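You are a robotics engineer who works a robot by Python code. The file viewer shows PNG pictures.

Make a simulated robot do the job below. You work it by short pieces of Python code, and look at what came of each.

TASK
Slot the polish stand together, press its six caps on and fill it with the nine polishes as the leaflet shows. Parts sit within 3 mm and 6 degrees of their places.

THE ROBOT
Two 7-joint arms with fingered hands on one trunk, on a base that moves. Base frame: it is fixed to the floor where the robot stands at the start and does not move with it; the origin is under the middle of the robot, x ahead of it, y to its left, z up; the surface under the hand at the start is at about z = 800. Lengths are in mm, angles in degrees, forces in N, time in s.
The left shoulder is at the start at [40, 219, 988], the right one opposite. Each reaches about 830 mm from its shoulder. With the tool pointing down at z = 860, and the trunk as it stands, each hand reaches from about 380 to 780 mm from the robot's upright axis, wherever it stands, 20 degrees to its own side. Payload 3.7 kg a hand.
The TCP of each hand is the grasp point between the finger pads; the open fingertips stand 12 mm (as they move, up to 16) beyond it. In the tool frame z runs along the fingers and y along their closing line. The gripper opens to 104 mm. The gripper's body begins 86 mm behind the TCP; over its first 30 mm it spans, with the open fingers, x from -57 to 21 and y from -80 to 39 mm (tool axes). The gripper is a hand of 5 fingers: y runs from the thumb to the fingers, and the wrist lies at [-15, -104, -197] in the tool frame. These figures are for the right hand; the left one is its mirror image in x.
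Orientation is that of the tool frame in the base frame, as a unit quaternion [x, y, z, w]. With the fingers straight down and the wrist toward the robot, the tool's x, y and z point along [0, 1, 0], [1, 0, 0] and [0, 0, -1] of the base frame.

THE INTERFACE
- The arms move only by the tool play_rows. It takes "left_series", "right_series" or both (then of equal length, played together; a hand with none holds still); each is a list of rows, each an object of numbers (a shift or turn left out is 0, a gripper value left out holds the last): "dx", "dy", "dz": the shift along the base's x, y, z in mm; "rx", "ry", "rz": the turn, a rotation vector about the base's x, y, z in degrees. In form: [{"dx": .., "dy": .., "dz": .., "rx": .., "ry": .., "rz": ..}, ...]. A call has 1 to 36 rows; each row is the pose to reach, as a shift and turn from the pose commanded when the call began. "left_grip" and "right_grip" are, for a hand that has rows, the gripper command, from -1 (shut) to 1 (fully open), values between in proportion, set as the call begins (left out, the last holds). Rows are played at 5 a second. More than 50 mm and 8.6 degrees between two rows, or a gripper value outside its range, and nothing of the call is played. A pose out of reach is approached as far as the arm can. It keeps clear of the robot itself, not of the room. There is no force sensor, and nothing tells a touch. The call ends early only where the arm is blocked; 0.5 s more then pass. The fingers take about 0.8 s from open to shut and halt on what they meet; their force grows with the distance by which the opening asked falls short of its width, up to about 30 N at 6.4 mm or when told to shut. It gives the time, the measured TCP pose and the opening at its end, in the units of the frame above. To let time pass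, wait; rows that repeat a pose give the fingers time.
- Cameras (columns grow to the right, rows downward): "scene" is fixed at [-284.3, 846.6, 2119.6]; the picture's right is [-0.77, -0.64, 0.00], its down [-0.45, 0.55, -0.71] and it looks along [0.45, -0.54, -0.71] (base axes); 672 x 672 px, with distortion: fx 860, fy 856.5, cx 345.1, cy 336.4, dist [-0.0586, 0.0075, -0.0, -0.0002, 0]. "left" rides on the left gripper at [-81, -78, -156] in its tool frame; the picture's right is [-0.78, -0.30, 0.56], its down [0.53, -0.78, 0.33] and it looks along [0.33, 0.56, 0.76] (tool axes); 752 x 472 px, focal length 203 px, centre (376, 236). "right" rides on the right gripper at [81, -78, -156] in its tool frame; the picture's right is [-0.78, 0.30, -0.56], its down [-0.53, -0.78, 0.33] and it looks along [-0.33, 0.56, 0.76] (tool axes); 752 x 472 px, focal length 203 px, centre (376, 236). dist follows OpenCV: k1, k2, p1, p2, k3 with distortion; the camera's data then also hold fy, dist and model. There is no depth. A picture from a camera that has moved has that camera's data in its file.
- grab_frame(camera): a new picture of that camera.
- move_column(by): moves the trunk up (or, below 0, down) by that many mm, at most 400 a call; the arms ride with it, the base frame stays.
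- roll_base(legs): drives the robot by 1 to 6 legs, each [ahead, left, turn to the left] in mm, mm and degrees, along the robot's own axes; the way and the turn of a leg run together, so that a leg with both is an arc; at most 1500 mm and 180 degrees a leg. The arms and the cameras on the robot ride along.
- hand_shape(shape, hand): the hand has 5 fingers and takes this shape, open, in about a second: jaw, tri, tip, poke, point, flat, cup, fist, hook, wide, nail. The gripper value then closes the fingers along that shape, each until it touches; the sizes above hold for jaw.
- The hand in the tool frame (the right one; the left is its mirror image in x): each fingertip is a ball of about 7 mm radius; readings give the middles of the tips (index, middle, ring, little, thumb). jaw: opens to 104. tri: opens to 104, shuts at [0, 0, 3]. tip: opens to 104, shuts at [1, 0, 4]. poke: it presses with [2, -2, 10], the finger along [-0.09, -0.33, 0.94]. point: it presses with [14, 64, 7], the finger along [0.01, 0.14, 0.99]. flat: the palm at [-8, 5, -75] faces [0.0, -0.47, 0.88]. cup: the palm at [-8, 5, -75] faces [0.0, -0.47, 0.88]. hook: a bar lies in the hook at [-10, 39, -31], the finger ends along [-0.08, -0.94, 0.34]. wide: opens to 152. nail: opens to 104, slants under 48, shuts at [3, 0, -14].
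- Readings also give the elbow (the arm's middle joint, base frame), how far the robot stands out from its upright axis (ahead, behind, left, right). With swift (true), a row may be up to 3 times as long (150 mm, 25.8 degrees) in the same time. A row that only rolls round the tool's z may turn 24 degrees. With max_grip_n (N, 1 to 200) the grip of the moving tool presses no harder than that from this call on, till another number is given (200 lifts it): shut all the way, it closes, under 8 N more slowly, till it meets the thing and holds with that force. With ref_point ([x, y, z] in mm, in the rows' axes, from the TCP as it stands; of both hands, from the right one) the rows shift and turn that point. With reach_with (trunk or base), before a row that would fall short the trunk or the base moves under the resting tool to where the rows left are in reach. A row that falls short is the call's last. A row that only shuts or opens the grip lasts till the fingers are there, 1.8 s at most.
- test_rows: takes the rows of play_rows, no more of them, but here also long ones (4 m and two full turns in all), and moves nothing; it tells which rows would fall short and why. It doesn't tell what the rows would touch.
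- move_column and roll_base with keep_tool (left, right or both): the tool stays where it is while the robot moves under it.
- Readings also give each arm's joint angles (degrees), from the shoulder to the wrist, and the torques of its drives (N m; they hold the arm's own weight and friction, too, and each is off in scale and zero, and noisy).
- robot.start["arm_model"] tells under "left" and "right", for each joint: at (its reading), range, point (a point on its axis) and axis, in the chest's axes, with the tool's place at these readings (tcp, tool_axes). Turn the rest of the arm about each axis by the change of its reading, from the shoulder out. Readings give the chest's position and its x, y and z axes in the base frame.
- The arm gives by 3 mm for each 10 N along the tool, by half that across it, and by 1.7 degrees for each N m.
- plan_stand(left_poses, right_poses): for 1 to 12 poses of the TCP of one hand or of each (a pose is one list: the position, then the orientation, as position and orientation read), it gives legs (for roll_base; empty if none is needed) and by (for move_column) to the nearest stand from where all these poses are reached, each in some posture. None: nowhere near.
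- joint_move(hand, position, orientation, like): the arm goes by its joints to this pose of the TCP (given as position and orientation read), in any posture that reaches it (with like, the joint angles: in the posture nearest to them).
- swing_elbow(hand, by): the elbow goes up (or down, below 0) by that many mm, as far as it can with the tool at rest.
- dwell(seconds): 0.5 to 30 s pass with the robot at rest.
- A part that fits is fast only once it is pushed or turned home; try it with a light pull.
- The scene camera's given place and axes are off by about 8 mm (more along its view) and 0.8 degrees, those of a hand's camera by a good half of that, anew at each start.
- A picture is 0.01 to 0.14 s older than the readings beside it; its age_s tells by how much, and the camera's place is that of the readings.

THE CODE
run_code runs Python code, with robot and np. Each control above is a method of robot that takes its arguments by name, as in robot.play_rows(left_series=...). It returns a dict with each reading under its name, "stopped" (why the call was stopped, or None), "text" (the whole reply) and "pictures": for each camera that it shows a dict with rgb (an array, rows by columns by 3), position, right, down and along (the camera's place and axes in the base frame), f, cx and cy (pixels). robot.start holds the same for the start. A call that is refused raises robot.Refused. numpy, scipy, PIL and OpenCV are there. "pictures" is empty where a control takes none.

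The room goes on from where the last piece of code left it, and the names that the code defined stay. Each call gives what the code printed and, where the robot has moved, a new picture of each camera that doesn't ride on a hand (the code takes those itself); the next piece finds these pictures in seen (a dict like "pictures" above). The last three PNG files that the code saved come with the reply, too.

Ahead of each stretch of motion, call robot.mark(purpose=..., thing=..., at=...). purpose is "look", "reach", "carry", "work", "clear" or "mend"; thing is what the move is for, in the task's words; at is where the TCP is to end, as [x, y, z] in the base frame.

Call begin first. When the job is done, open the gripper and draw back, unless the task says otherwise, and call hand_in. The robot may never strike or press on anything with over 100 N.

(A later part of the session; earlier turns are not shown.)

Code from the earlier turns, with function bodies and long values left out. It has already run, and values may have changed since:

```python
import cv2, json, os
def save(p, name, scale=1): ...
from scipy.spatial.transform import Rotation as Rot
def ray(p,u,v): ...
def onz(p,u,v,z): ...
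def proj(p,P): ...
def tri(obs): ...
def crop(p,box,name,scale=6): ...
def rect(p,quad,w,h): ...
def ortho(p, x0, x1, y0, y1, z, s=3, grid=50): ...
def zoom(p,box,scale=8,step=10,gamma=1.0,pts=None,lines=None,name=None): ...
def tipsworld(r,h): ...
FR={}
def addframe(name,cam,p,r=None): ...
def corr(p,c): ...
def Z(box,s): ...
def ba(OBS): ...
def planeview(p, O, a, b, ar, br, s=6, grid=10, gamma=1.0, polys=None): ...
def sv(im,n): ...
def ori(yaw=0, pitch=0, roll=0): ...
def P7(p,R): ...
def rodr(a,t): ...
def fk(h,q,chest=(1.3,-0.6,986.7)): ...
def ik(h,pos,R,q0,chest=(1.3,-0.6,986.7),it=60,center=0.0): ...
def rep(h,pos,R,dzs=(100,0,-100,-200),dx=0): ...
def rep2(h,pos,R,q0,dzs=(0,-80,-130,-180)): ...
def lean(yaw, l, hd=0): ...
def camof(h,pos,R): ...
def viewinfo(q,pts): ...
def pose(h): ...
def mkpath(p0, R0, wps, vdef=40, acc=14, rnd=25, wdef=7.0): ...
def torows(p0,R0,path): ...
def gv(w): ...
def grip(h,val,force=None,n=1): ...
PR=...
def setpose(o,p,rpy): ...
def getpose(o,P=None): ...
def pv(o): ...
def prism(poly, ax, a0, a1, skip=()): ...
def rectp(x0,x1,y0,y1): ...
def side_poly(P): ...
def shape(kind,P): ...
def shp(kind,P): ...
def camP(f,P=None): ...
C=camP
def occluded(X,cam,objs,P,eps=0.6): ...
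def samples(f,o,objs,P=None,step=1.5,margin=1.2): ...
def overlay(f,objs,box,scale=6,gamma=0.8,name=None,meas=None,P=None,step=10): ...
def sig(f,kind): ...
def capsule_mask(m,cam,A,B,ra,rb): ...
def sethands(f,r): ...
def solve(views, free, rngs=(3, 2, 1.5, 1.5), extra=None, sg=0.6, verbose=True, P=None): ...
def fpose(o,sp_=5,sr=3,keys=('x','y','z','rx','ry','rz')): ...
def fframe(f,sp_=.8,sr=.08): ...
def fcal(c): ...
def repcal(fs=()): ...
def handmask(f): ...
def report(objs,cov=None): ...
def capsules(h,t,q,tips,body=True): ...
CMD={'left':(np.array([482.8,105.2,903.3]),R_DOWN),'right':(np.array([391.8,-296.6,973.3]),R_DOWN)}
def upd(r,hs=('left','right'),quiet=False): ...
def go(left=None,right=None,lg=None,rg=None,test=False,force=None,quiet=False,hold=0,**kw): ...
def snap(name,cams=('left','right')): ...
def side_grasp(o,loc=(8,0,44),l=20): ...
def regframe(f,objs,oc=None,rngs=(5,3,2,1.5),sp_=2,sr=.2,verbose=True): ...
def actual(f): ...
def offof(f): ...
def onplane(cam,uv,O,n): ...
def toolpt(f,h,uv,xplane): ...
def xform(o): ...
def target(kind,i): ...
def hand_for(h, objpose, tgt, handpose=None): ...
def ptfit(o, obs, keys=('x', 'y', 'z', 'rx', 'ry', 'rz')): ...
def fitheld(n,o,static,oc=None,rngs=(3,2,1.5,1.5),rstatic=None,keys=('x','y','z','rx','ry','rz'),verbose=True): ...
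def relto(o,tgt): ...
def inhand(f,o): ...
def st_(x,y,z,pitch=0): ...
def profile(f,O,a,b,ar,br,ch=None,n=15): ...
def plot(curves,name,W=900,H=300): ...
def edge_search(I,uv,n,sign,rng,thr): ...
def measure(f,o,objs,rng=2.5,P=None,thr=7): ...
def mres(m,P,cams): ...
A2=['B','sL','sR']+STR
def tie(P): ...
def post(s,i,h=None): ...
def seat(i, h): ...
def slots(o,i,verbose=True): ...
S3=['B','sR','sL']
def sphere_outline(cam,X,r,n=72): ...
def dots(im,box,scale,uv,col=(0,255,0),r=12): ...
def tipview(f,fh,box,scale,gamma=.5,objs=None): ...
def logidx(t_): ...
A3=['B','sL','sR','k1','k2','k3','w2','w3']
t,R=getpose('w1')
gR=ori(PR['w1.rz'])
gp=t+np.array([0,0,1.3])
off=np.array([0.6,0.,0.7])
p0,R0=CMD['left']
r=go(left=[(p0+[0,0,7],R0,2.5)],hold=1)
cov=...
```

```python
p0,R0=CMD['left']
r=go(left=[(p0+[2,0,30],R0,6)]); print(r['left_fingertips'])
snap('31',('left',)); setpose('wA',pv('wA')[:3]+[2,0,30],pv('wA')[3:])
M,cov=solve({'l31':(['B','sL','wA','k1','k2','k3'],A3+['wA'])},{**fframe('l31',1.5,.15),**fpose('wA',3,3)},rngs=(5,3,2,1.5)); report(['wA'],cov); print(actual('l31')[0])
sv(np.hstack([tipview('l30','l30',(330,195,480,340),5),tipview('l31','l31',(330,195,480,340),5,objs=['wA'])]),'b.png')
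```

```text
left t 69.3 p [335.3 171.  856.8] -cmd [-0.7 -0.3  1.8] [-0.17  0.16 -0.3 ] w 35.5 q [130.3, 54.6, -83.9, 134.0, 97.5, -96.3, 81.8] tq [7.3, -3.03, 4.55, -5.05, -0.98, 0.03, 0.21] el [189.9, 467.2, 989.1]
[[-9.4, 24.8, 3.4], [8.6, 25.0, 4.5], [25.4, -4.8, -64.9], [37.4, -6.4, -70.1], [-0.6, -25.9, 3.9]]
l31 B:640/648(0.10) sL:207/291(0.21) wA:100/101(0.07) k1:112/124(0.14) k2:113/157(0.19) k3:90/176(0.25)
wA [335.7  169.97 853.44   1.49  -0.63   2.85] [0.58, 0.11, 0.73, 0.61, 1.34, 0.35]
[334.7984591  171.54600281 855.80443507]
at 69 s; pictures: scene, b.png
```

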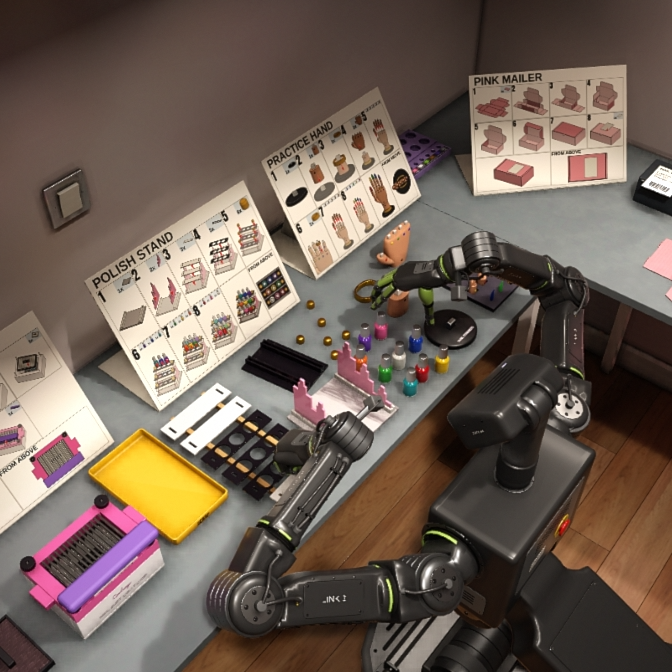

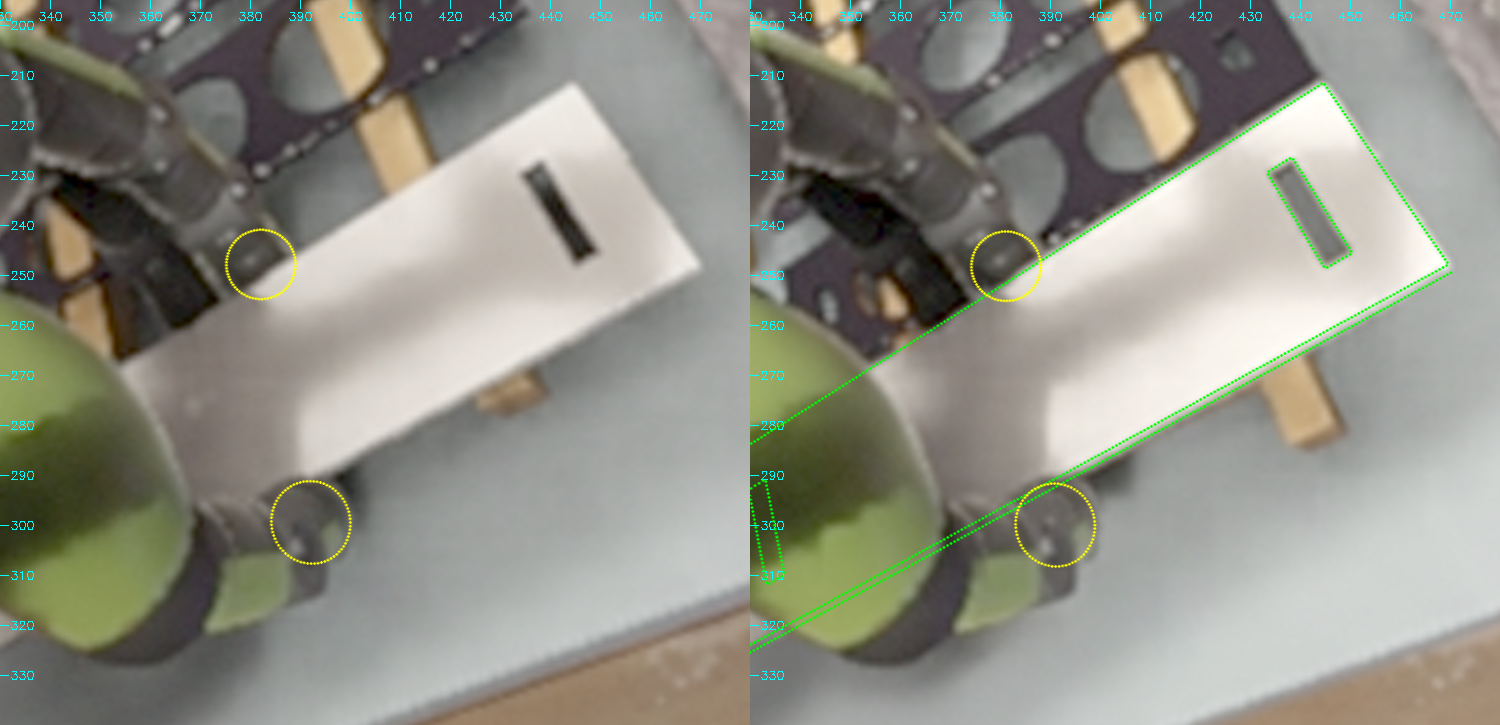

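```python
CT={}
def camR(p):
    U,_,Vt=np.linalg.svd(np.stack([p['right'],p['down'],p['along']],1)); return Rot.from_matrix(U@Vt)
for h in('left','right'):
    fs=[p for p in FR.values() if p['cam']==h and 'tcp' in p]
    ps=np.array([camR(p).inv().apply(p['tcp']-p['position']) for p in fs]); Rs=Rot.concatenate([camR(p).inv()*Rot.from_quat(p['quat']) for p in fs])
    CT[h]=(ps.mean(0),Rs.mean()); print(h,ps.mean(0).round(2),ps.std(0).round(2),np.degrees((Rs*Rs.mean().inv()).as_rotvec()).std(0).round(3))
def actual(f):
    p=FR[f]; h=p['cam']; c=camP(f); cal=np.array([PR['cal.%s.%d'%(h,i)] for i in range(6)])
    Rn=camR(c)*Rot.from_rotvec(np.radians(cal[3:])).inv(); pn=c['position']-Rn.apply(cal[:3])
    return pn+Rn.apply(CT[h][0]),Rn*CT[h][1]
for f in FR:
    if f[0]=='l' and 'cmd' in FR[f] and 'fr.%s.0'%f in PR: a=offof(f); print(f,FR[f]['cmd']['left'][0].round(1),a[0].round(1),a[1].round(2))
tt,tR=seat(0,PR['ht']+8)
setpose('wA',(335.7,170.0,853.7),(1.48,0,2.8))
p0,R0=CMD['left']; pe,Re=hand_for('left',getpose('wA'),(tt,tR))
r=go(left=[(p0+[2,-12,50],R0,16),(pe+[0,0,26],Re,22),(pe,Re,8)],rnd=18,acc=8); print(r['left_fingertips'])
snap('32'); setpose('wA',tt,tR.as_euler('xyz',degrees=True))
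overlay('l32',S3+['wA'],(330,130,520,340),6,name='a.png'); overlay('r32',S3+['wA'],(0,0,330,270),4,name='b.png')
```

```text
left [  0.67  34.89 188.88] [0.79 0.79 0.94] [0.068 0.097 0.082]
right [ -1.12  35.29 189.29] [0.91 0.68 0.9 ] [0.075 0.078 0.036]
l2 [558.8 -57.3 906.1] [1.5 3.  0.9] [-0.09 -0.08  0.15]
l3a [577.  -63.2 847.5] [-0.  -0.3  0.9] [ 0.03 -0.05  0.04]
l3 [398.3 -77.3 879. ] [-2.2  2.2  0.3] [ 0.13 -0.15  0.08]
l4 [400.4 -77.7 867.1] [-0.6  1.3  0.6] [-0.33  0.04  0.13]
l5 [399.6 -76.5 857.5] [-1.8  2.3  1.9] [ 0.01  0.33 -0.16]
l6 [400.9 -76.3 853.5] [-1.4  2.   2.2] [-0.05  0.4  -0.09]
l7 [400.1 -76.1 861.8] [-1.8  2.4 -1.1] [0.18 0.44 0.02]
l8 [399.8 -76.  852.8] [-1.3  2.3  2.1] [0.06 0.2  0.07]
l9 [400.4 -77.6 844.8] [-1.7  3.   6. ] [-0.34  0.02  0.16]
l10 [400.4 -77.9 841.8] [-1.8  2.5  8. ] [-0.27 -0.29  0.42]
l11 [400.4 -77.  853.8] [-1.6  2.5 -0.1] [-0.04  0.2   0.19]
l12 [560.2 -10.  900.3] [ 0.2  0.4 -0.4] [-0.17  0.14 -0.1 ]
l13 [407.1  51.2 869. ] [-0.9  0.8 -0. ] [ 0.25 -0.17  0.18]
l14 [406.5  52.8 865.2] [-0.7  1.7  0.5] [ 0.4  -0.1   0.05]
l15 [406.5  52.8 865.2] [-0.7  1.6  0.5] [ 0.41 -0.09  0.06]
l16 [407.   51.4 864.6] [-2.   1.4  0.4] [ 0.27  0.16 -0.18]
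l17 [408.9  50.8 853.9] [-1.8  1.   1.4] [ 0.45  0.25 -0.01]
l18 [408.1  50.9 845. ] [-2.   1.3  6. ] [-0.02  0.12 -0.02]
l19 [342.7 171.8 840.7] [-0.5 -0.7  0.2] [-0.15 -0.15 -0.24]
l20 [342.2 171.8 817.2] [-0.6  0.2  0. ] [-0.18 -0.05 -0.23]
l21 [348.   -9.4 878.4] [-1.5  0.7 -1.1] [-0.09  0.23 -0.11]
l22 [339.8 171.8 830.9] [ 1.   2.2 -0.6] [-0.16  0.17  0.  ]
l23 [336.7 168.7 819.8] [1.4 0.8 0.9] [-0.11  0.12  0.06]
l24 [337.8 171.5 817.9] [0.3 0.1 1.1] [-0.14  0.15  0.05]
l25 [337.8 171.5 817.9] [0.3 0.4 1. ] [-0.14  0.17  0.05]
l26 [337.8 171.5 839.9] [ 0.1 -0.6 -0.4] [-0.09  0.11  0.06]
l27 [337.8 171.5 839.9] [-1.3 -0.3 -1.4] [-0.2   0.09  0.2 ]
l28 [334.  171.3 818. ] [-0.5  0.7  0.9] [-0.1   0.17 -0.27]
l29 [334.  171.3 818. ] [-0.3  0.5  0.4] [-0.09  0.14 -0.28]
l30 [334.  171.3 825. ] [ 0.4  0.3 -0.6] [-0.11  0.13 -0.29]
l31 [336.  171.3 855. ] [-0.2 -0.2  0.2] [-0.1   0.08 -0.21]
left t 72.9 p [349.5  -7.3 879.9] -cmd [-0.2  0.5  1.3] [ 0.02 -0.03  0.1 ] w 36.8 q [131.6, 20.5, -84.8, 115.2, 96.6, -91.5, 94.0] tq [9.26, 2.01, 4.84, -5.11, -1.0, -0.06, 0.22] el [264.6, 315.5, 1061.8]
[[-8.7, 24.2, 2.5], [7.9, 25.7, 4.5], [25.0, -3.7, -66.0], [37.4, -6.4, -70.1], [-0.6, -25.9, 3.9]]
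at 73 s; pictures: scene, a.png, b.png
```

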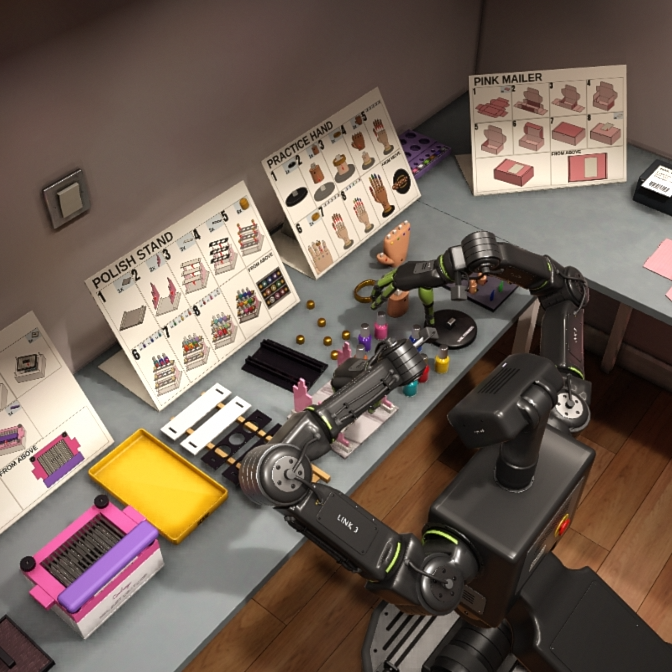

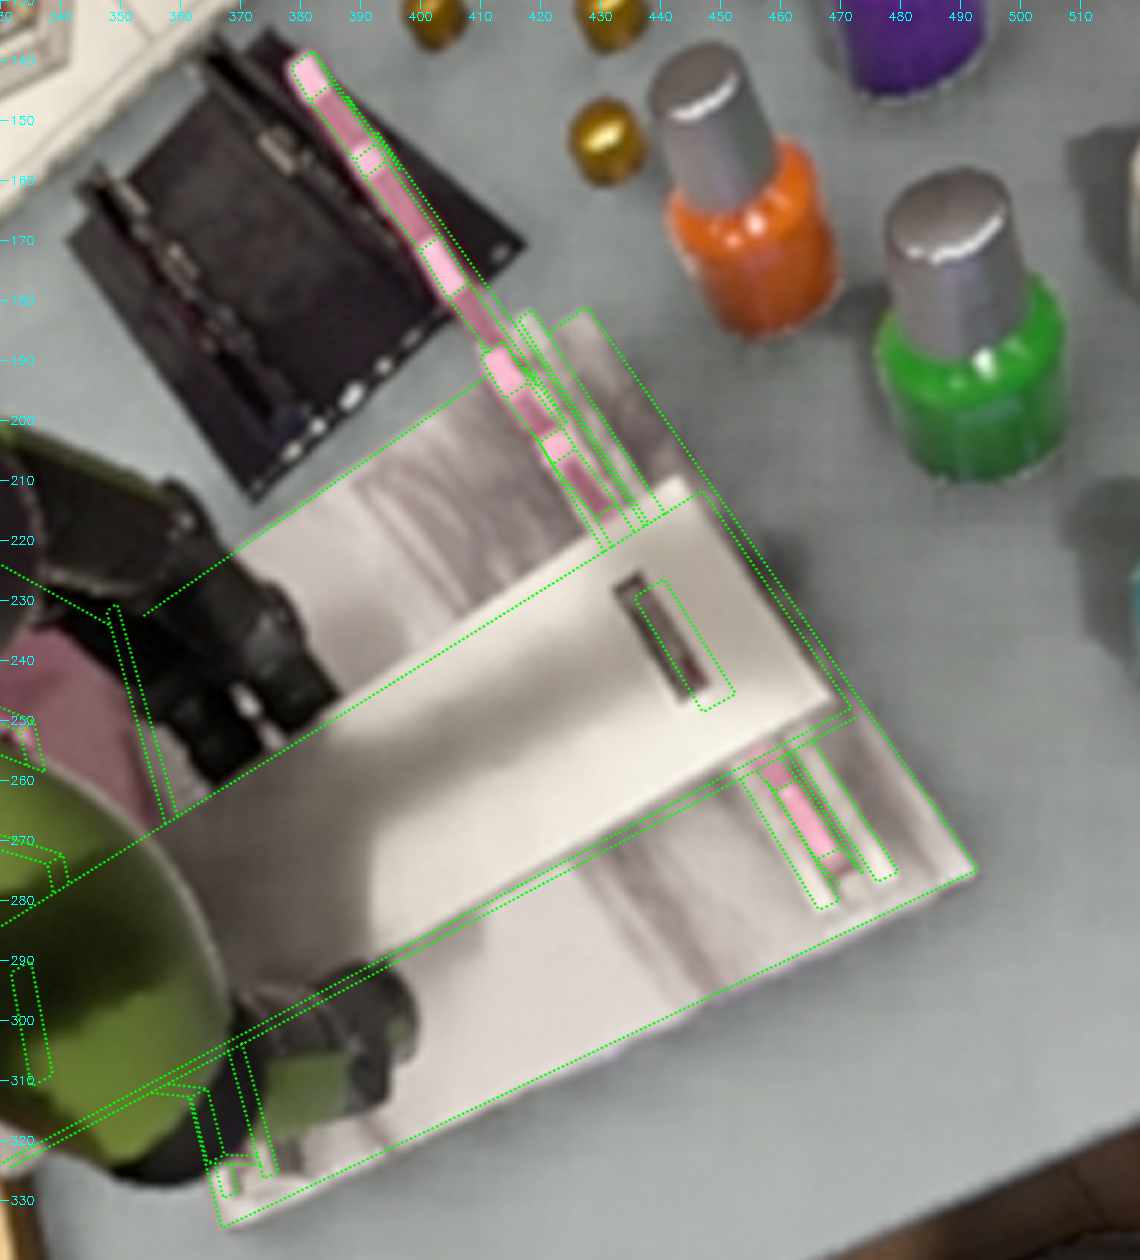

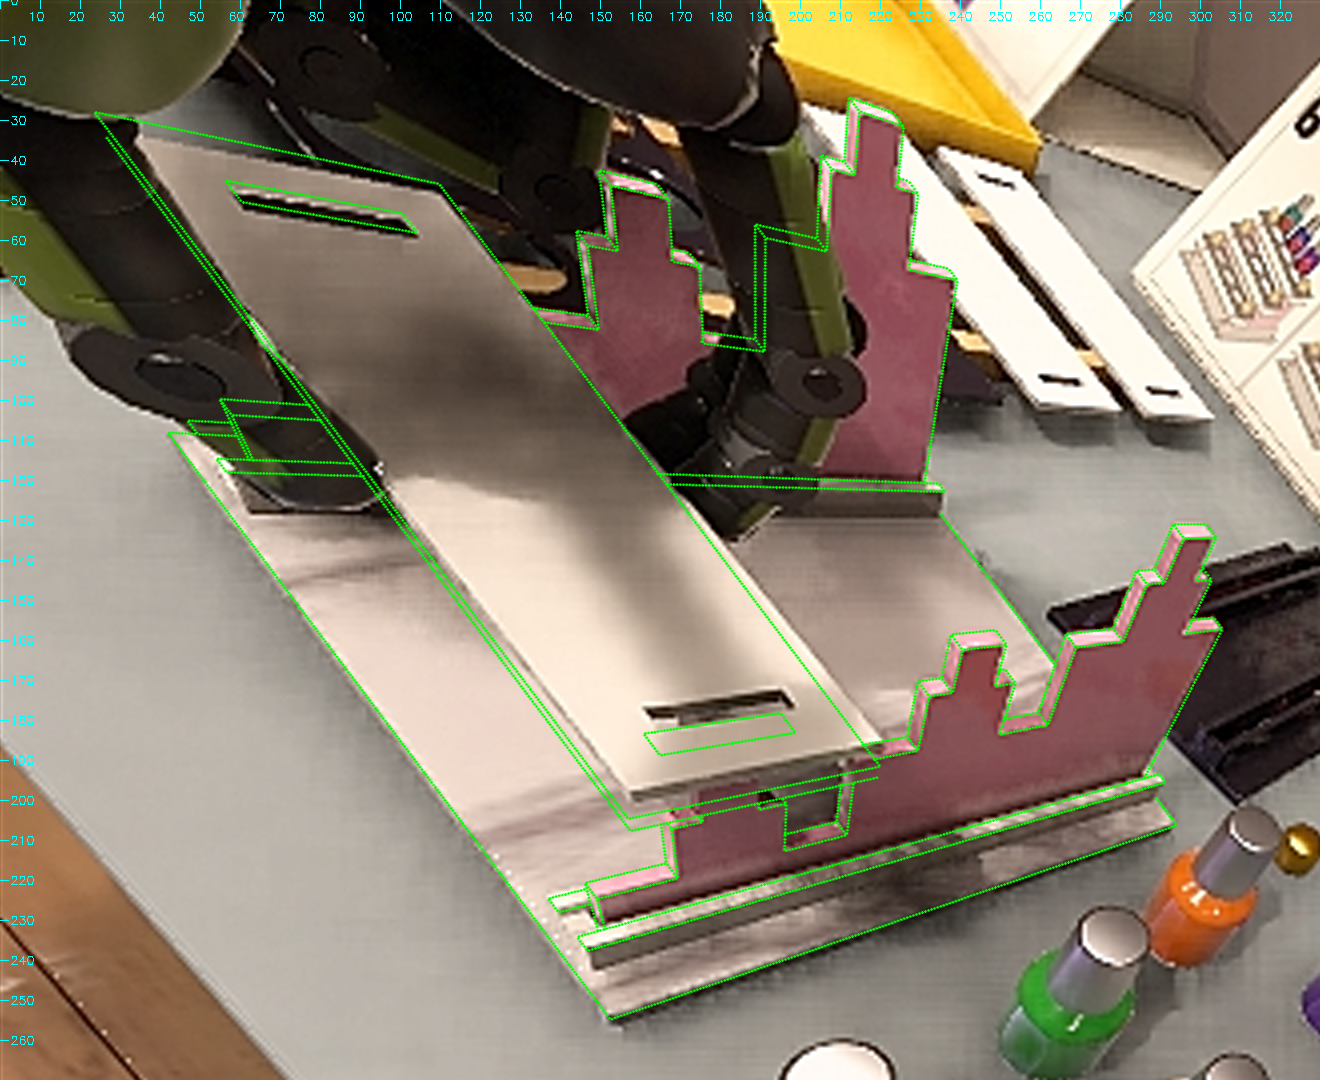

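```python
def handdepth(f):
    p=FR[f]
    if 'hdepth' in p: return p['hdepth']
    H,W=p['rgb'].shape[:2]; cam=camP(f); U,V=np.meshgrid(np.arange(0,W,2)+.5,np.arange(0,H,2)+.5)
    D=cam['along']+((U-cam['cx'])/cam['f'])[...,None]*cam['right']+((V-cam['cy'])/cam['f'])[...,None]*cam['down']; D/=np.linalg.norm(D,axis=-1,keepdims=True)
    dd=np.full(U.shape,1e9)
    for h,(t,q,tips) in p.get('hands',{}).items():
        for A,B,ra,rb in capsules(h,t,q,tips,h!=p['cam']):
            for s in np.linspace(0,1,9):
                X=A+(B-A)*s-cam['position']; a=D@X; r=ra+(rb-ra)*s; hit=(a>0)&(X@X-a*a<r*r); dd=np.where(hit,np.minimum(dd,a-r-6),dd)
    dd=cv2.resize(dd,(W,H),interpolation=cv2.INTER_NEAREST); m=np.zeros((H,W),np.uint8)
    if p['cam']!='scene':
        poly=np.array([(0,295),(80,285),(190,270),(300,193),(335,193),(342,230),(335,250),(312,312),(265,378),(250,420),(215,472),(0,472)],float)
        if p['cam']=='right': poly[:,0]=752-poly[:,0]
        cv2.fillPoly(m,[poly.astype(np.int32)],1)
    for poly in p.get('xmask',[]): cv2.fillPoly(m,[np.array(poly,np.int32)],1)
    dd[m>0]=0; p['hdepth']=dd; return dd
def measure(f,o,objs,rng=2.5,P=None,thr=7):
    s=samples(f,o,objs,P)
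    if s is None or len(s['ei'])==0: return None
    kind=o[0]; E=shp(kind,P or PR)[0]; t,R=getpose(o,P); cam=camP(f,P); N=len(s['ei']); cre=np.zeros(N,bool)
    if kind in 'skH': keep=s['sil'].copy()
    else:
        top=E[s['ei'],2,2]>0.9; th=PR['wt'] if kind=='w' else np.where(s['ei']<4,PR['bt'],PR['rh'])[:,None]
        wpx=np.einsum('ij,ij->i',proj(cam,s['X']-th*R.apply([0,0,1.]))-s['uv'],s['n'])
        keep=top&((wpx<0.4)|(wpx>2.2))
        if kind=='B': keep&=~np.isin(s['ei'],[6,8,14,16])|(wpx<0.4)
    if kind=='s':
        n1,n2=E[s['ei'],2],E[s['ei'],3]
        dn=proj(cam,s['X']+R.apply(n1)*PR['ts'])-s['uv']; w1=np.einsum('ij,ij->i',dn,s['n'])
        w2=np.abs(np.einsum('ij,ij->i',proj(cam,s['X']-R.apply(n2)*8)-s['uv'],s['n']))
        cre=~s['sil']&(np.abs(n1[:,1])>.9)&(n2[:,2]>.9)&(np.abs(w1)>2.0)&(w2>2.0)
        s['n'][cre]*=np.sign(w1[cre])[:,None]; keep|=cre
    hd=handdepth(f)[s['uv'][:,1].round().astype(int),s['uv'][:,0].round().astype(int)]; dist=np.linalg.norm(s['X']-cam['position'],axis=1)
    keep&=(hd>dist) if kind=='w' else (hd>1e8)
    s={k:v[keep] for k,v in s.items()}; cre=cre[keep]
    if len(s['ei'])==0: return None
    ok,d,g=edge_search(sig(f,kind),s['uv'],s['n'],1 if kind in 'kH' else -1,rng,thr)
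    if cre.any(): ok[cre],d[cre],g[cre]=edge_search(sig(f,'w'),s['uv'][cre],s['n'][cre],-1,min(rng,2.5),thr)
    pol=np.where(cre,1,0) if kind=='s' else np.full(len(ok),1 if kind in 'wB' else -1)
    if kind=='w':
        ok2,d2,g2=edge_search(sig(f,kind),s['uv'],s['n'],1,rng,thr); sw=ok2&s['sil']&(s['ei']<8)&(~ok|(g2>1.5*g))
        ok=ok|sw; d=np.where(sw,d2,d); g=np.where(sw,g2,g); pol=np.where(sw,-1,pol)
    if ok.sum()==0: return None
    v=R.inv().apply(cam['position']-s['X']); a=np.einsum('ij,ij->i',v,E[s['ei'],2]); b=np.einsum('ij,ij->i',v,E[s['ei'],3])
    ins=np.where(s['sil']&(kind in 'sk'),np.abs(2*a*b)/(a*a+b*b+1e-9),0)[:,None]*(E[s['ei'],2]+E[s['ei'],3])/2
    return dict(f=f,o=o,ei=s['ei'][ok],t=s['t'][ok],n=s['n'][ok],m=(s['uv']+d[:,None]*s['n'])[ok],pol=pol[ok],ins=ins[ok],w=np.clip(g[ok]/20,.4,1),tot=len(ok))
def fitstand(n,o,placed=(),rngs=(3,2,1.5,1.5),sides=False,verbose=True,extra_r=('w3',),cams='lr'):
    oc=S3+list(placed)+([o] if o else []); fr={}; V={}
    for c in cams: fr.update(fframe(c+n,1.5,.15)); V[c+n]=(oc+(list(extra_r) if c=='r' else []),oc)
    if o: fr.update(fpose(o))
    if sides:
        for s_ in('sL','sR'): fr.update(fpose(s_,1,2,keys=('x','y','rx','rz')))
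        for q in placed: fr.update(fpose(q,1,1))
    M,cov=solve(V,fr,rngs=rngs,verbose=verbose); report(([o] if o else [])+(['sR','sL']+list(placed) if sides else []),cov); return M
za=Z((330,130),6); zb=Z((0,0),4); Lh,Wh=PR['wL']/2,PR['wW']/2
regframe('l32',S3,S3+['wA'],verbose=False); regframe('r32',S3+['w3'],S3+['wA'],verbose=False)
ptfit('wA',[('l32',(Wh,-Lh,0),za(684,476)),('l32',(-Wh,-Lh,0),za(832,696)),('r32',(-Wh,-Lh,0),zb(630,793)),('r32',(Wh,-Lh,0),zb(884,743)),('r32',(Wh,Lh,0),zb(446,196)),('r32',(0,63.9,0),zb(325,213))])
M=fitstand('32','wA',sides=True); slots('wA',0); print(offof('l32'))
overlay('l32',S3+['wA'],(330,130,520,340),6,name='a.png',meas=M); overlay('r32',S3+['wA'],(0,0,330,270),4,name='b.png',meas=M)
```

```text
wA [349.8  -8.4 878.7  -2.9   1.   -2.3] res [-0.4 -0.   0.1 -0.5 -0.4 -0.2 -0.1  0.6 -1.1 -0.4  1.1  0.3]
l32 B:205/255(0.24) sR:124/144(0.28) sL:4/12(0.41) wA:89/90(0.08)
r32 B:301/338(0.10) sR:229/244(0.14) sL:110/110(0.13) wA:164/176(0.09) w3:79/144(0.10)
wA [349.84  -7.89 878.3   -3.28  -0.7   -2.09] [0.21, 0.14, 0.19, 0.09, 0.46, 0.11]
sR [392.6  -74.51 810.06   0.14   0.    -2.37] [0.19, 0.13, 0.0, 0.14, 0.0, 0.09]
sL [397.82  52.4  810.06  -0.01   0.    -2.65] [0.25, 0.35, 0.0, 0.24, 0.0, 0.24]
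wA slot-post  R [ 0.7   0.94 12.62]  L [0.18 1.12 5.32]  rot [-3.27 -0.71  0.36]
(array([0.42324665, 0.88956595, 1.49464715]), array([-0.07396678,  0.06025062, -0.08763987]))
at 73 s; pictures: a.png, b.png
```

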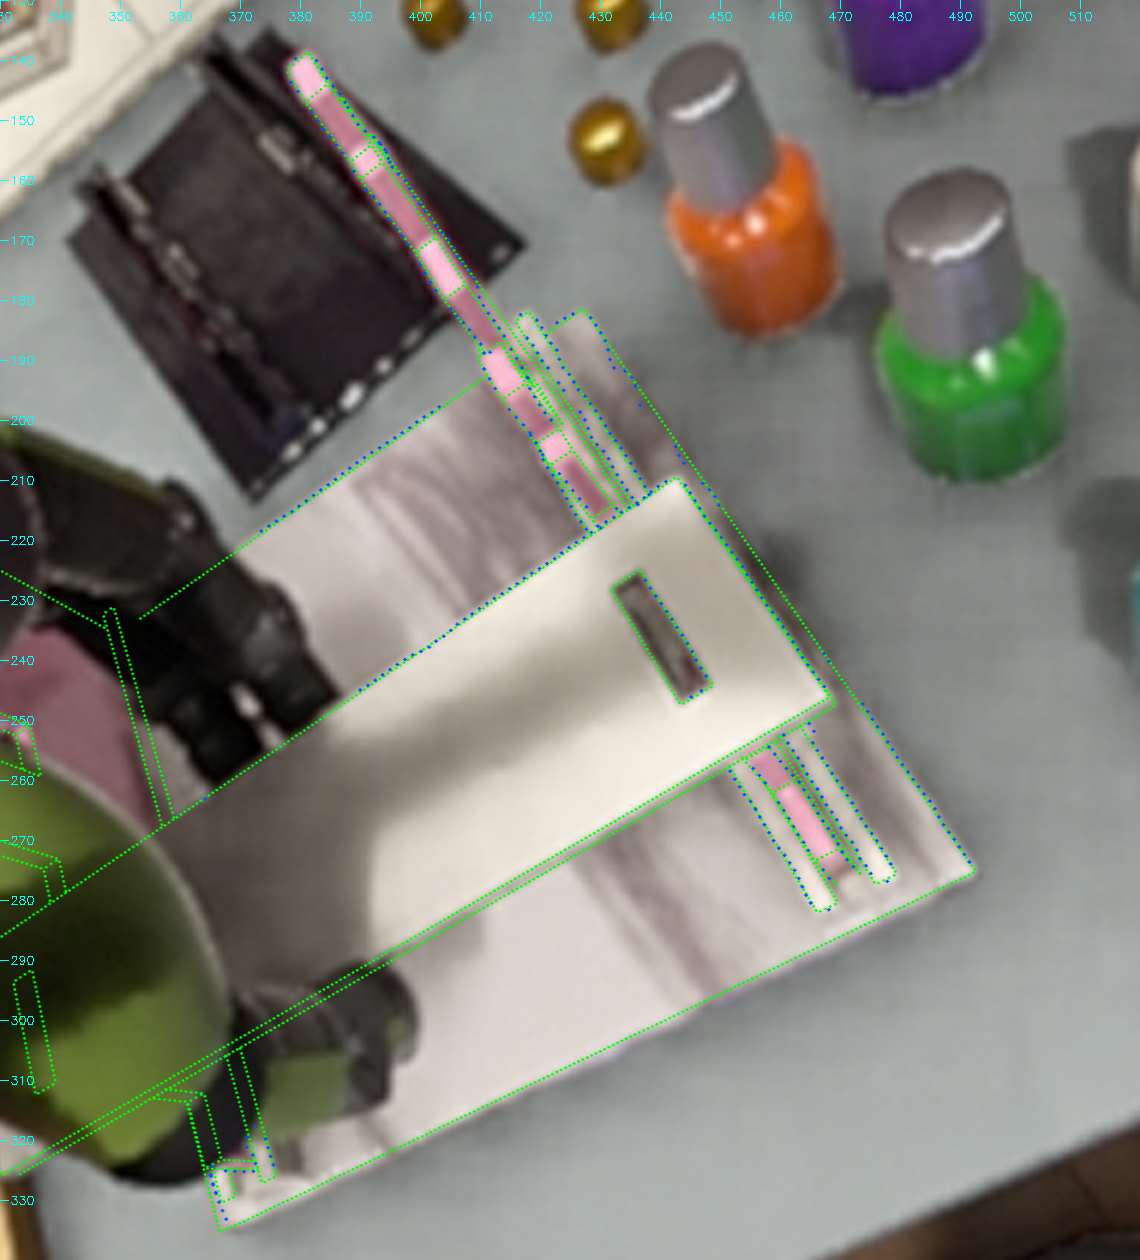

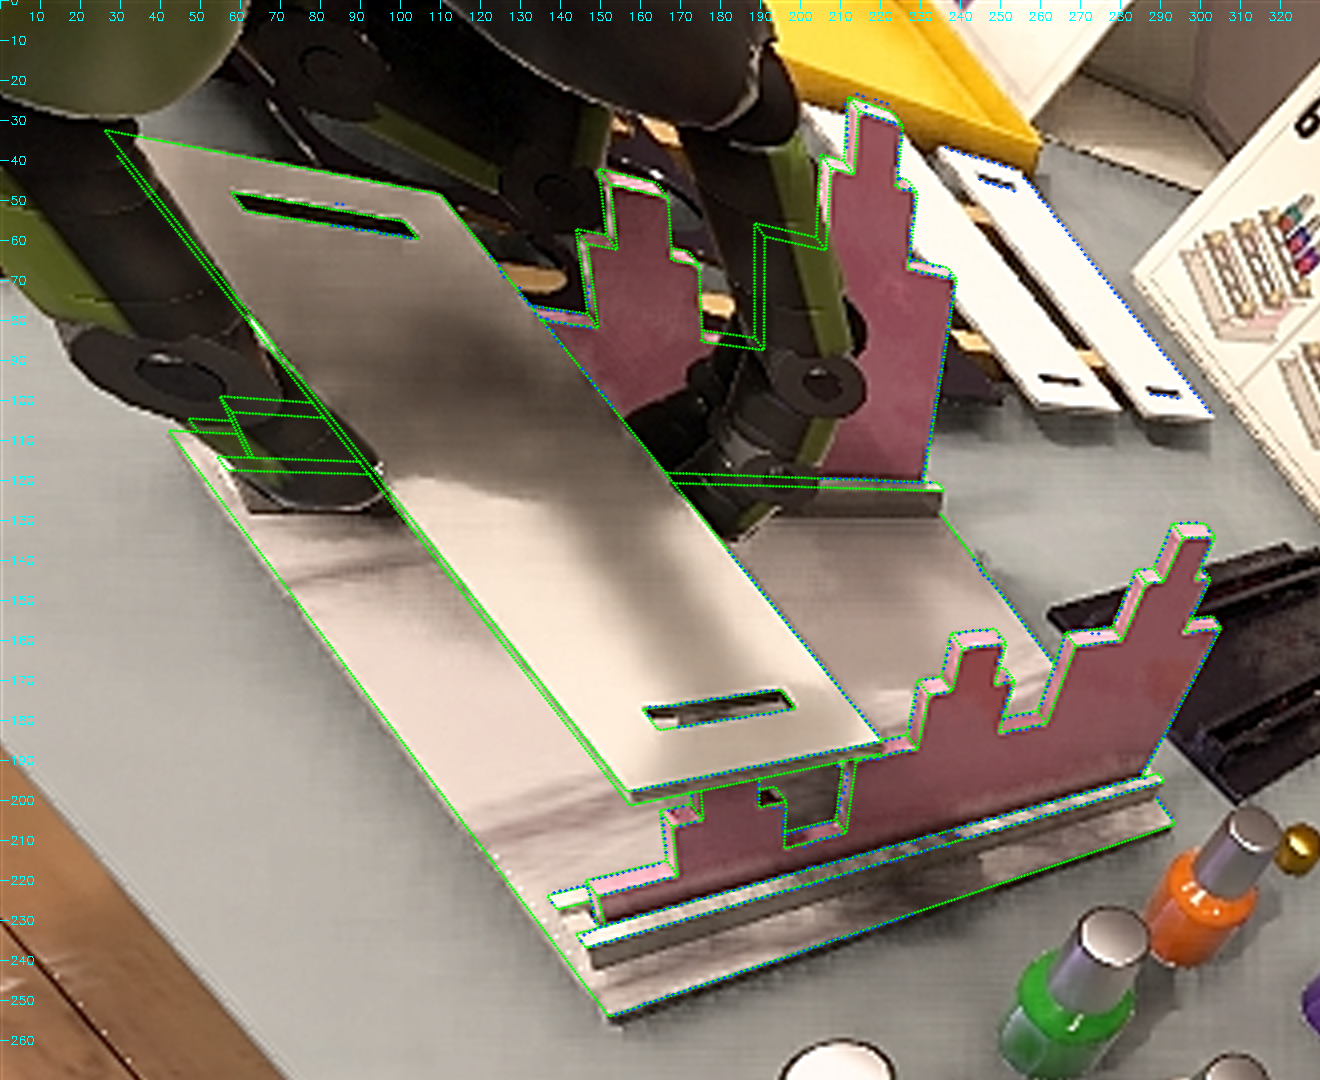

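```python
import inspect
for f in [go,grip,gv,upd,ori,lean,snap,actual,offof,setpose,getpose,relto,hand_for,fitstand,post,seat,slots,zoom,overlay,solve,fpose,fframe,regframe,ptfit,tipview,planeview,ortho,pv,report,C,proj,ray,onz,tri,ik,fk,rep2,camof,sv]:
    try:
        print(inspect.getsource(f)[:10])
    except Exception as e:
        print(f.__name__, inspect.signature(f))
print(CMD['left'][0],CMD['left'][1].as_euler('xyz',degrees=True),CMD['right'][0])
print([k for k in PR if not k.startswith('fr.') and '.' not in k])
print({k:round(float(PR[k]),2) for k in PR if '.' not in k})
zoom(FR['l32'],(330,130,520,340),4,name='a.png')
zoom(FR['r32'],(0,0,330,270),3,name='b.png')
```

```text
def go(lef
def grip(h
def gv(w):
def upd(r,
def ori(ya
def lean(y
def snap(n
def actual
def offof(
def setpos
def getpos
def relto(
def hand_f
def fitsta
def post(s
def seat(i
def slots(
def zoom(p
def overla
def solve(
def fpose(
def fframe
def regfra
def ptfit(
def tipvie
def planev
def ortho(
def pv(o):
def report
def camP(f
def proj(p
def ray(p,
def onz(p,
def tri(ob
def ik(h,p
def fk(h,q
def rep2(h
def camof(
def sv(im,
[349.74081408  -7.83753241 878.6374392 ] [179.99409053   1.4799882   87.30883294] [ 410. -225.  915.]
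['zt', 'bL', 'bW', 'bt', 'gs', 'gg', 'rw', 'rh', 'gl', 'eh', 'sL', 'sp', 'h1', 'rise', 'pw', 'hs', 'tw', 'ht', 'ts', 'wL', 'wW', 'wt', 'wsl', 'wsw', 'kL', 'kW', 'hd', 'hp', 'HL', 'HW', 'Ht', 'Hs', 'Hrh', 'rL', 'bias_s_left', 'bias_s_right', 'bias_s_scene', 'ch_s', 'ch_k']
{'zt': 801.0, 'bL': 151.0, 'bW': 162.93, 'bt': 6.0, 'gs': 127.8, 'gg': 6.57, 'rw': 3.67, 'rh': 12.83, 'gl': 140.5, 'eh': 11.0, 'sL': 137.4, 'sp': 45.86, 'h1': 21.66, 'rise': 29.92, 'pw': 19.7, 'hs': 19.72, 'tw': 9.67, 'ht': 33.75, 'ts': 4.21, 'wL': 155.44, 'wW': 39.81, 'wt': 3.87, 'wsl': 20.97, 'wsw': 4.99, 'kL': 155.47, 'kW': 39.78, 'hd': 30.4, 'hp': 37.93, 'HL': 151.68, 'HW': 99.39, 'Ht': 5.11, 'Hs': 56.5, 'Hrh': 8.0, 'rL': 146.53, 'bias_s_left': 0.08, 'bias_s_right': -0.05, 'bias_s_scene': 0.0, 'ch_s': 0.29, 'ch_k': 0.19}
at 73 s; pictures: a.png, b.png
```

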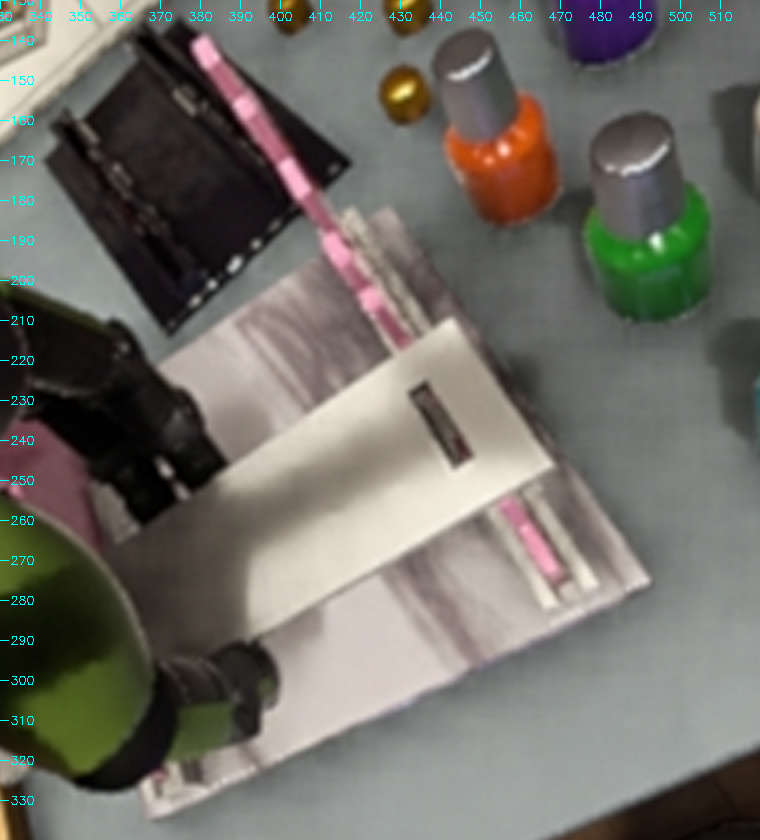

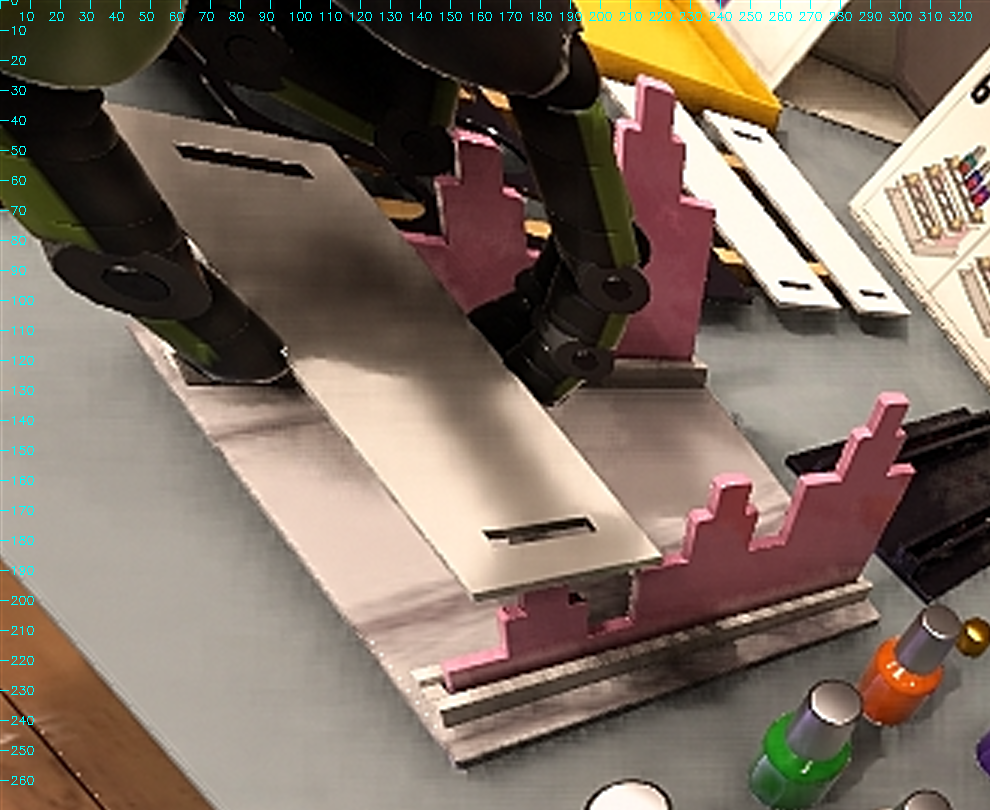

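```python
def tilt_target(i,hL,hR,dx=0,dy=0):
    # strip pose with slot bottoms hL/hR above the post tips
    a=post('sR',i)+[0,0,hR]; b=post('sL',i)+[0,0,hL]; d=b-a
    yaw=np.degrees(np.arctan2(-d[0],d[1])); roll=np.degrees(np.arctan2(d[2],np.hypot(d[0],d[1])))
    R=Rot.from_euler('xyz',[roll,0,yaw],degrees=True)
    return (a+b)/2+R.apply([dx,dy,PR['wt']]),R
slots('wA',0)
tg=tilt_target(0,1.5,6.0,dy=-0.2)
p,R=hand_for('left',getpose('wA'),tg); print(p,np.degrees((R*CMD['left'][1].inv()).as_rotvec()))
robot.mark(purpose='carry',thing='front white shelf',at=[349.3,-9,835])
go(left=[(p,R,4)],acc=4)
snap('33'); setpose('wA',tg[0],tg[1].as_euler('xyz',degrees=True))
M=fitstand('33','wA',sides=True); slots('wA',0)
overlay('r33',S3+['wA'],(20,10,320,260),3.5,name='a.png'); overlay('l33',S3+['wA'],(350,170,510,340),5,name='b.png')
```

```text
wA slot-post  R [ 0.7   0.94 12.62]  L [0.18 1.12 5.32]  rot [-3.27 -0.71  0.36]
[349.29471535  -9.12597237 873.43230154] [ 1.27945351  0.64685251 -0.26466547]
left t 73.9 p [347.   -7.5 873.4] -cmd [-2.3  1.6 -0. ] [0.14 0.02 0.03] w 36.8 q [131.3, 19.6, -85.2, 115.0, 97.0, -92.1, 93.5] tq [8.81, 1.66, 4.5, -5.25, -0.99, -0.16, 0.25] el [269.1, 308.0, 1063.1]
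l33 B:176/225(0.26) sR:120/153(0.37) wA:88/89(0.10)
r33 B:298/331(0.09) sR:225/234(0.14) sL:103/108(0.13) wA:146/157(0.08) w3:79/144(0.12)
wA [348.17  -8.55 872.55  -1.94  -0.19  -2.46] [0.24, 0.14, 0.22, 0.13, 0.5, 0.11]
sR [392.65 -74.55 810.06   0.14   0.    -2.41] [0.21, 0.15, 0.0, 0.16, 0.0, 0.11]
sL [397.84  52.44 810.06   0.09   0.    -2.75] [0.27, 0.37, 0.0, 0.25, 0.0, 0.25]
wA slot-post  R [-1.39  0.22  5.38]  L [-1.13  0.51  1.05]  rot [-1.94 -0.19  0.01]
at 74 s; pictures: scene, a.png, b.png
```

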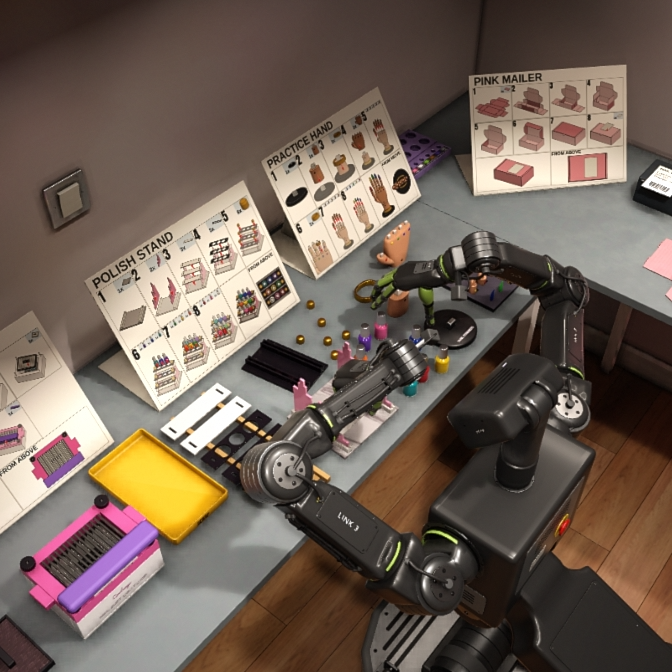

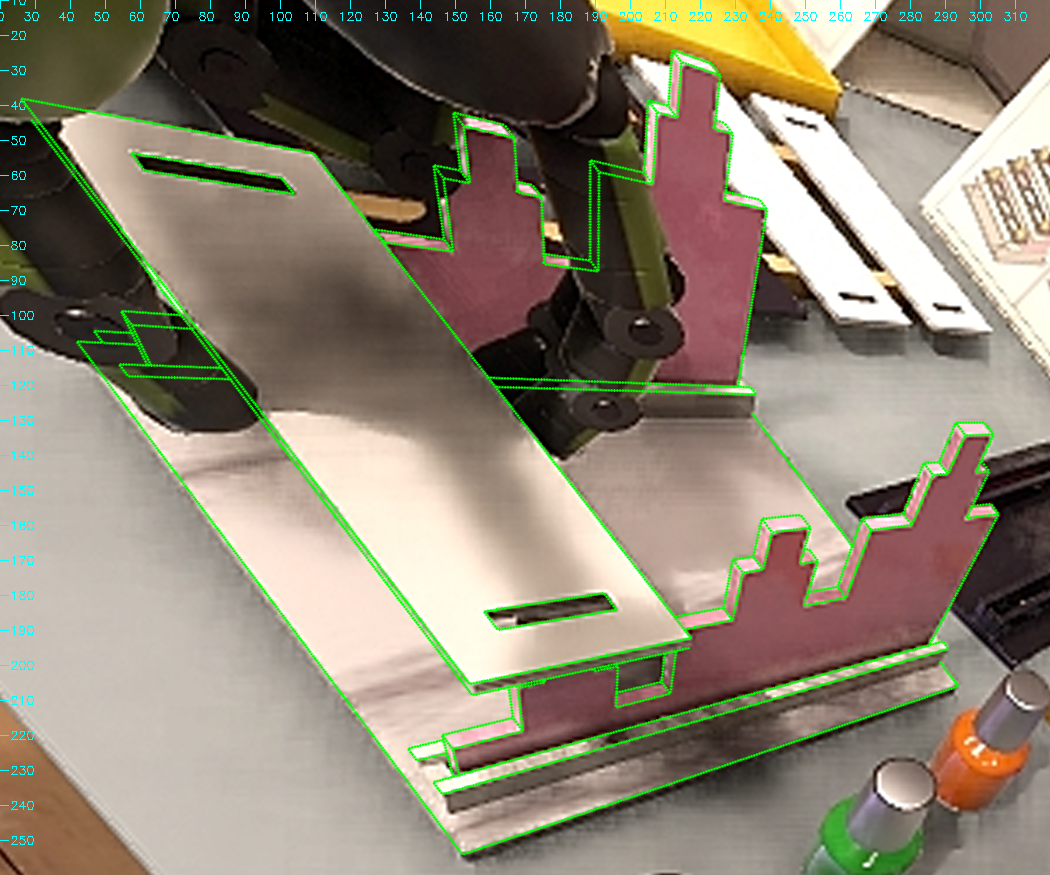

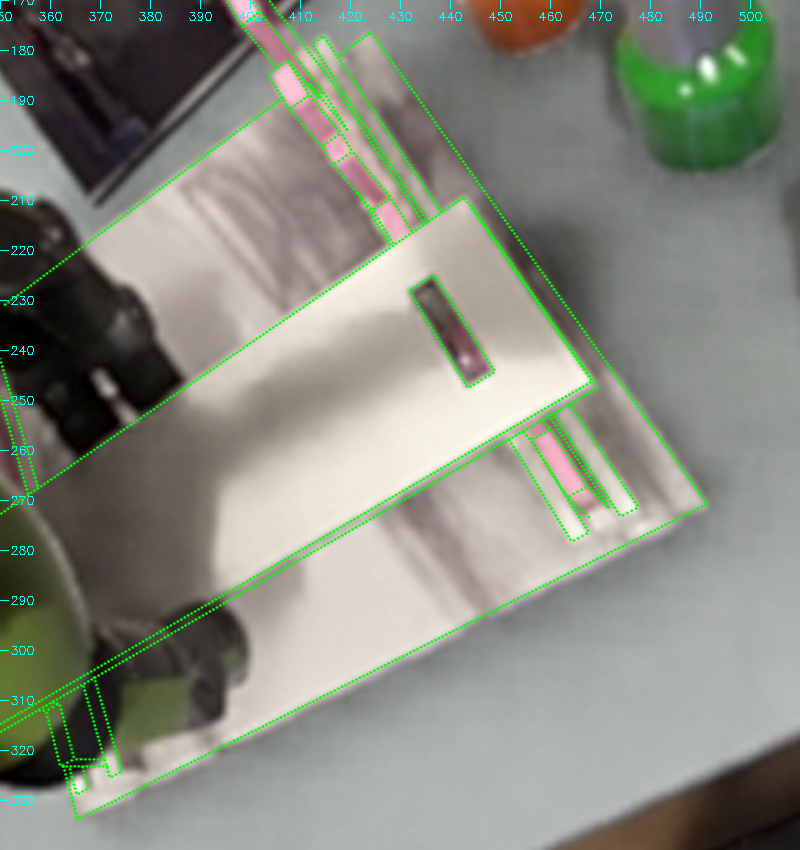

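```python
def nudge(h,d,rv=(0,0,0),about=None,step=3,acc=3,**kw):
    p,R=CMD[h]; dR=Rot.from_rotvec(np.radians(rv)); c=p if about is None else np.array(about)
    return go(**{h:[(c+dR.apply(p-c)+np.array(d,float),dR*R,step)]},acc=acc,**kw)
def shiftobj(o,d,rv=(0,0,0)):
    t,R=getpose(o); setpose(o,t+np.array(d),(Rot.from_rotvec(np.radians(rv))*R).as_euler('xyz',degrees=True))
nudge('left',[1.2,-0.55,-4.0],step=2)
shiftobj('wA',[1.2,-0.55,-4.0])
snap('34'); M=fitstand('34','wA',sides=True); slots('wA',0)
overlay('r34',S3+['wA'],(20,10,320,260),3.5,name='a.png'); zoom(FR['r34'],(30,30,130,100),9,name='b.png')
```

```text
left t 74.7 p [349.5  -8.5 869. ] -cmd [-1.   1.2 -0.4] [0.06 0.1  0.03] w 36.8 q [130.9, 19.4, -85.5, 115.2, 96.5, -91.8, 93.9] tq [9.28, 2.06, 4.97, -4.44, -1.14, 0.01, 0.28] el [271.6, 309.8, 1061.5]
l34 B:185/220(0.31) sR:109/157(0.32) wA:87/89(0.11)
r34 B:297/321(0.11) sR:213/222(0.13) sL:93/97(0.13) wA:148/150(0.09) w3:79/144(0.11)
wA [349.28  -9.37 869.36  -1.55   0.35  -2.17] [0.25, 0.14, 0.35, 0.23, 0.52, 0.14]
sR [392.59 -74.72 810.06  -0.04   0.    -2.51] [0.2, 0.15, 0.0, 0.15, 0.0, 0.1]
sL [397.8   52.48 810.06   0.06   0.    -2.81] [0.28, 0.86, 0.0, 0.27, 0.0, 0.65]
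wA slot-post  R [ 0.1  -0.64  1.75]  L [-0.32 -0.34 -1.71]  rot [-1.55  0.35  0.3 ]
at 75 s; pictures: scene, a.png, b.png
```

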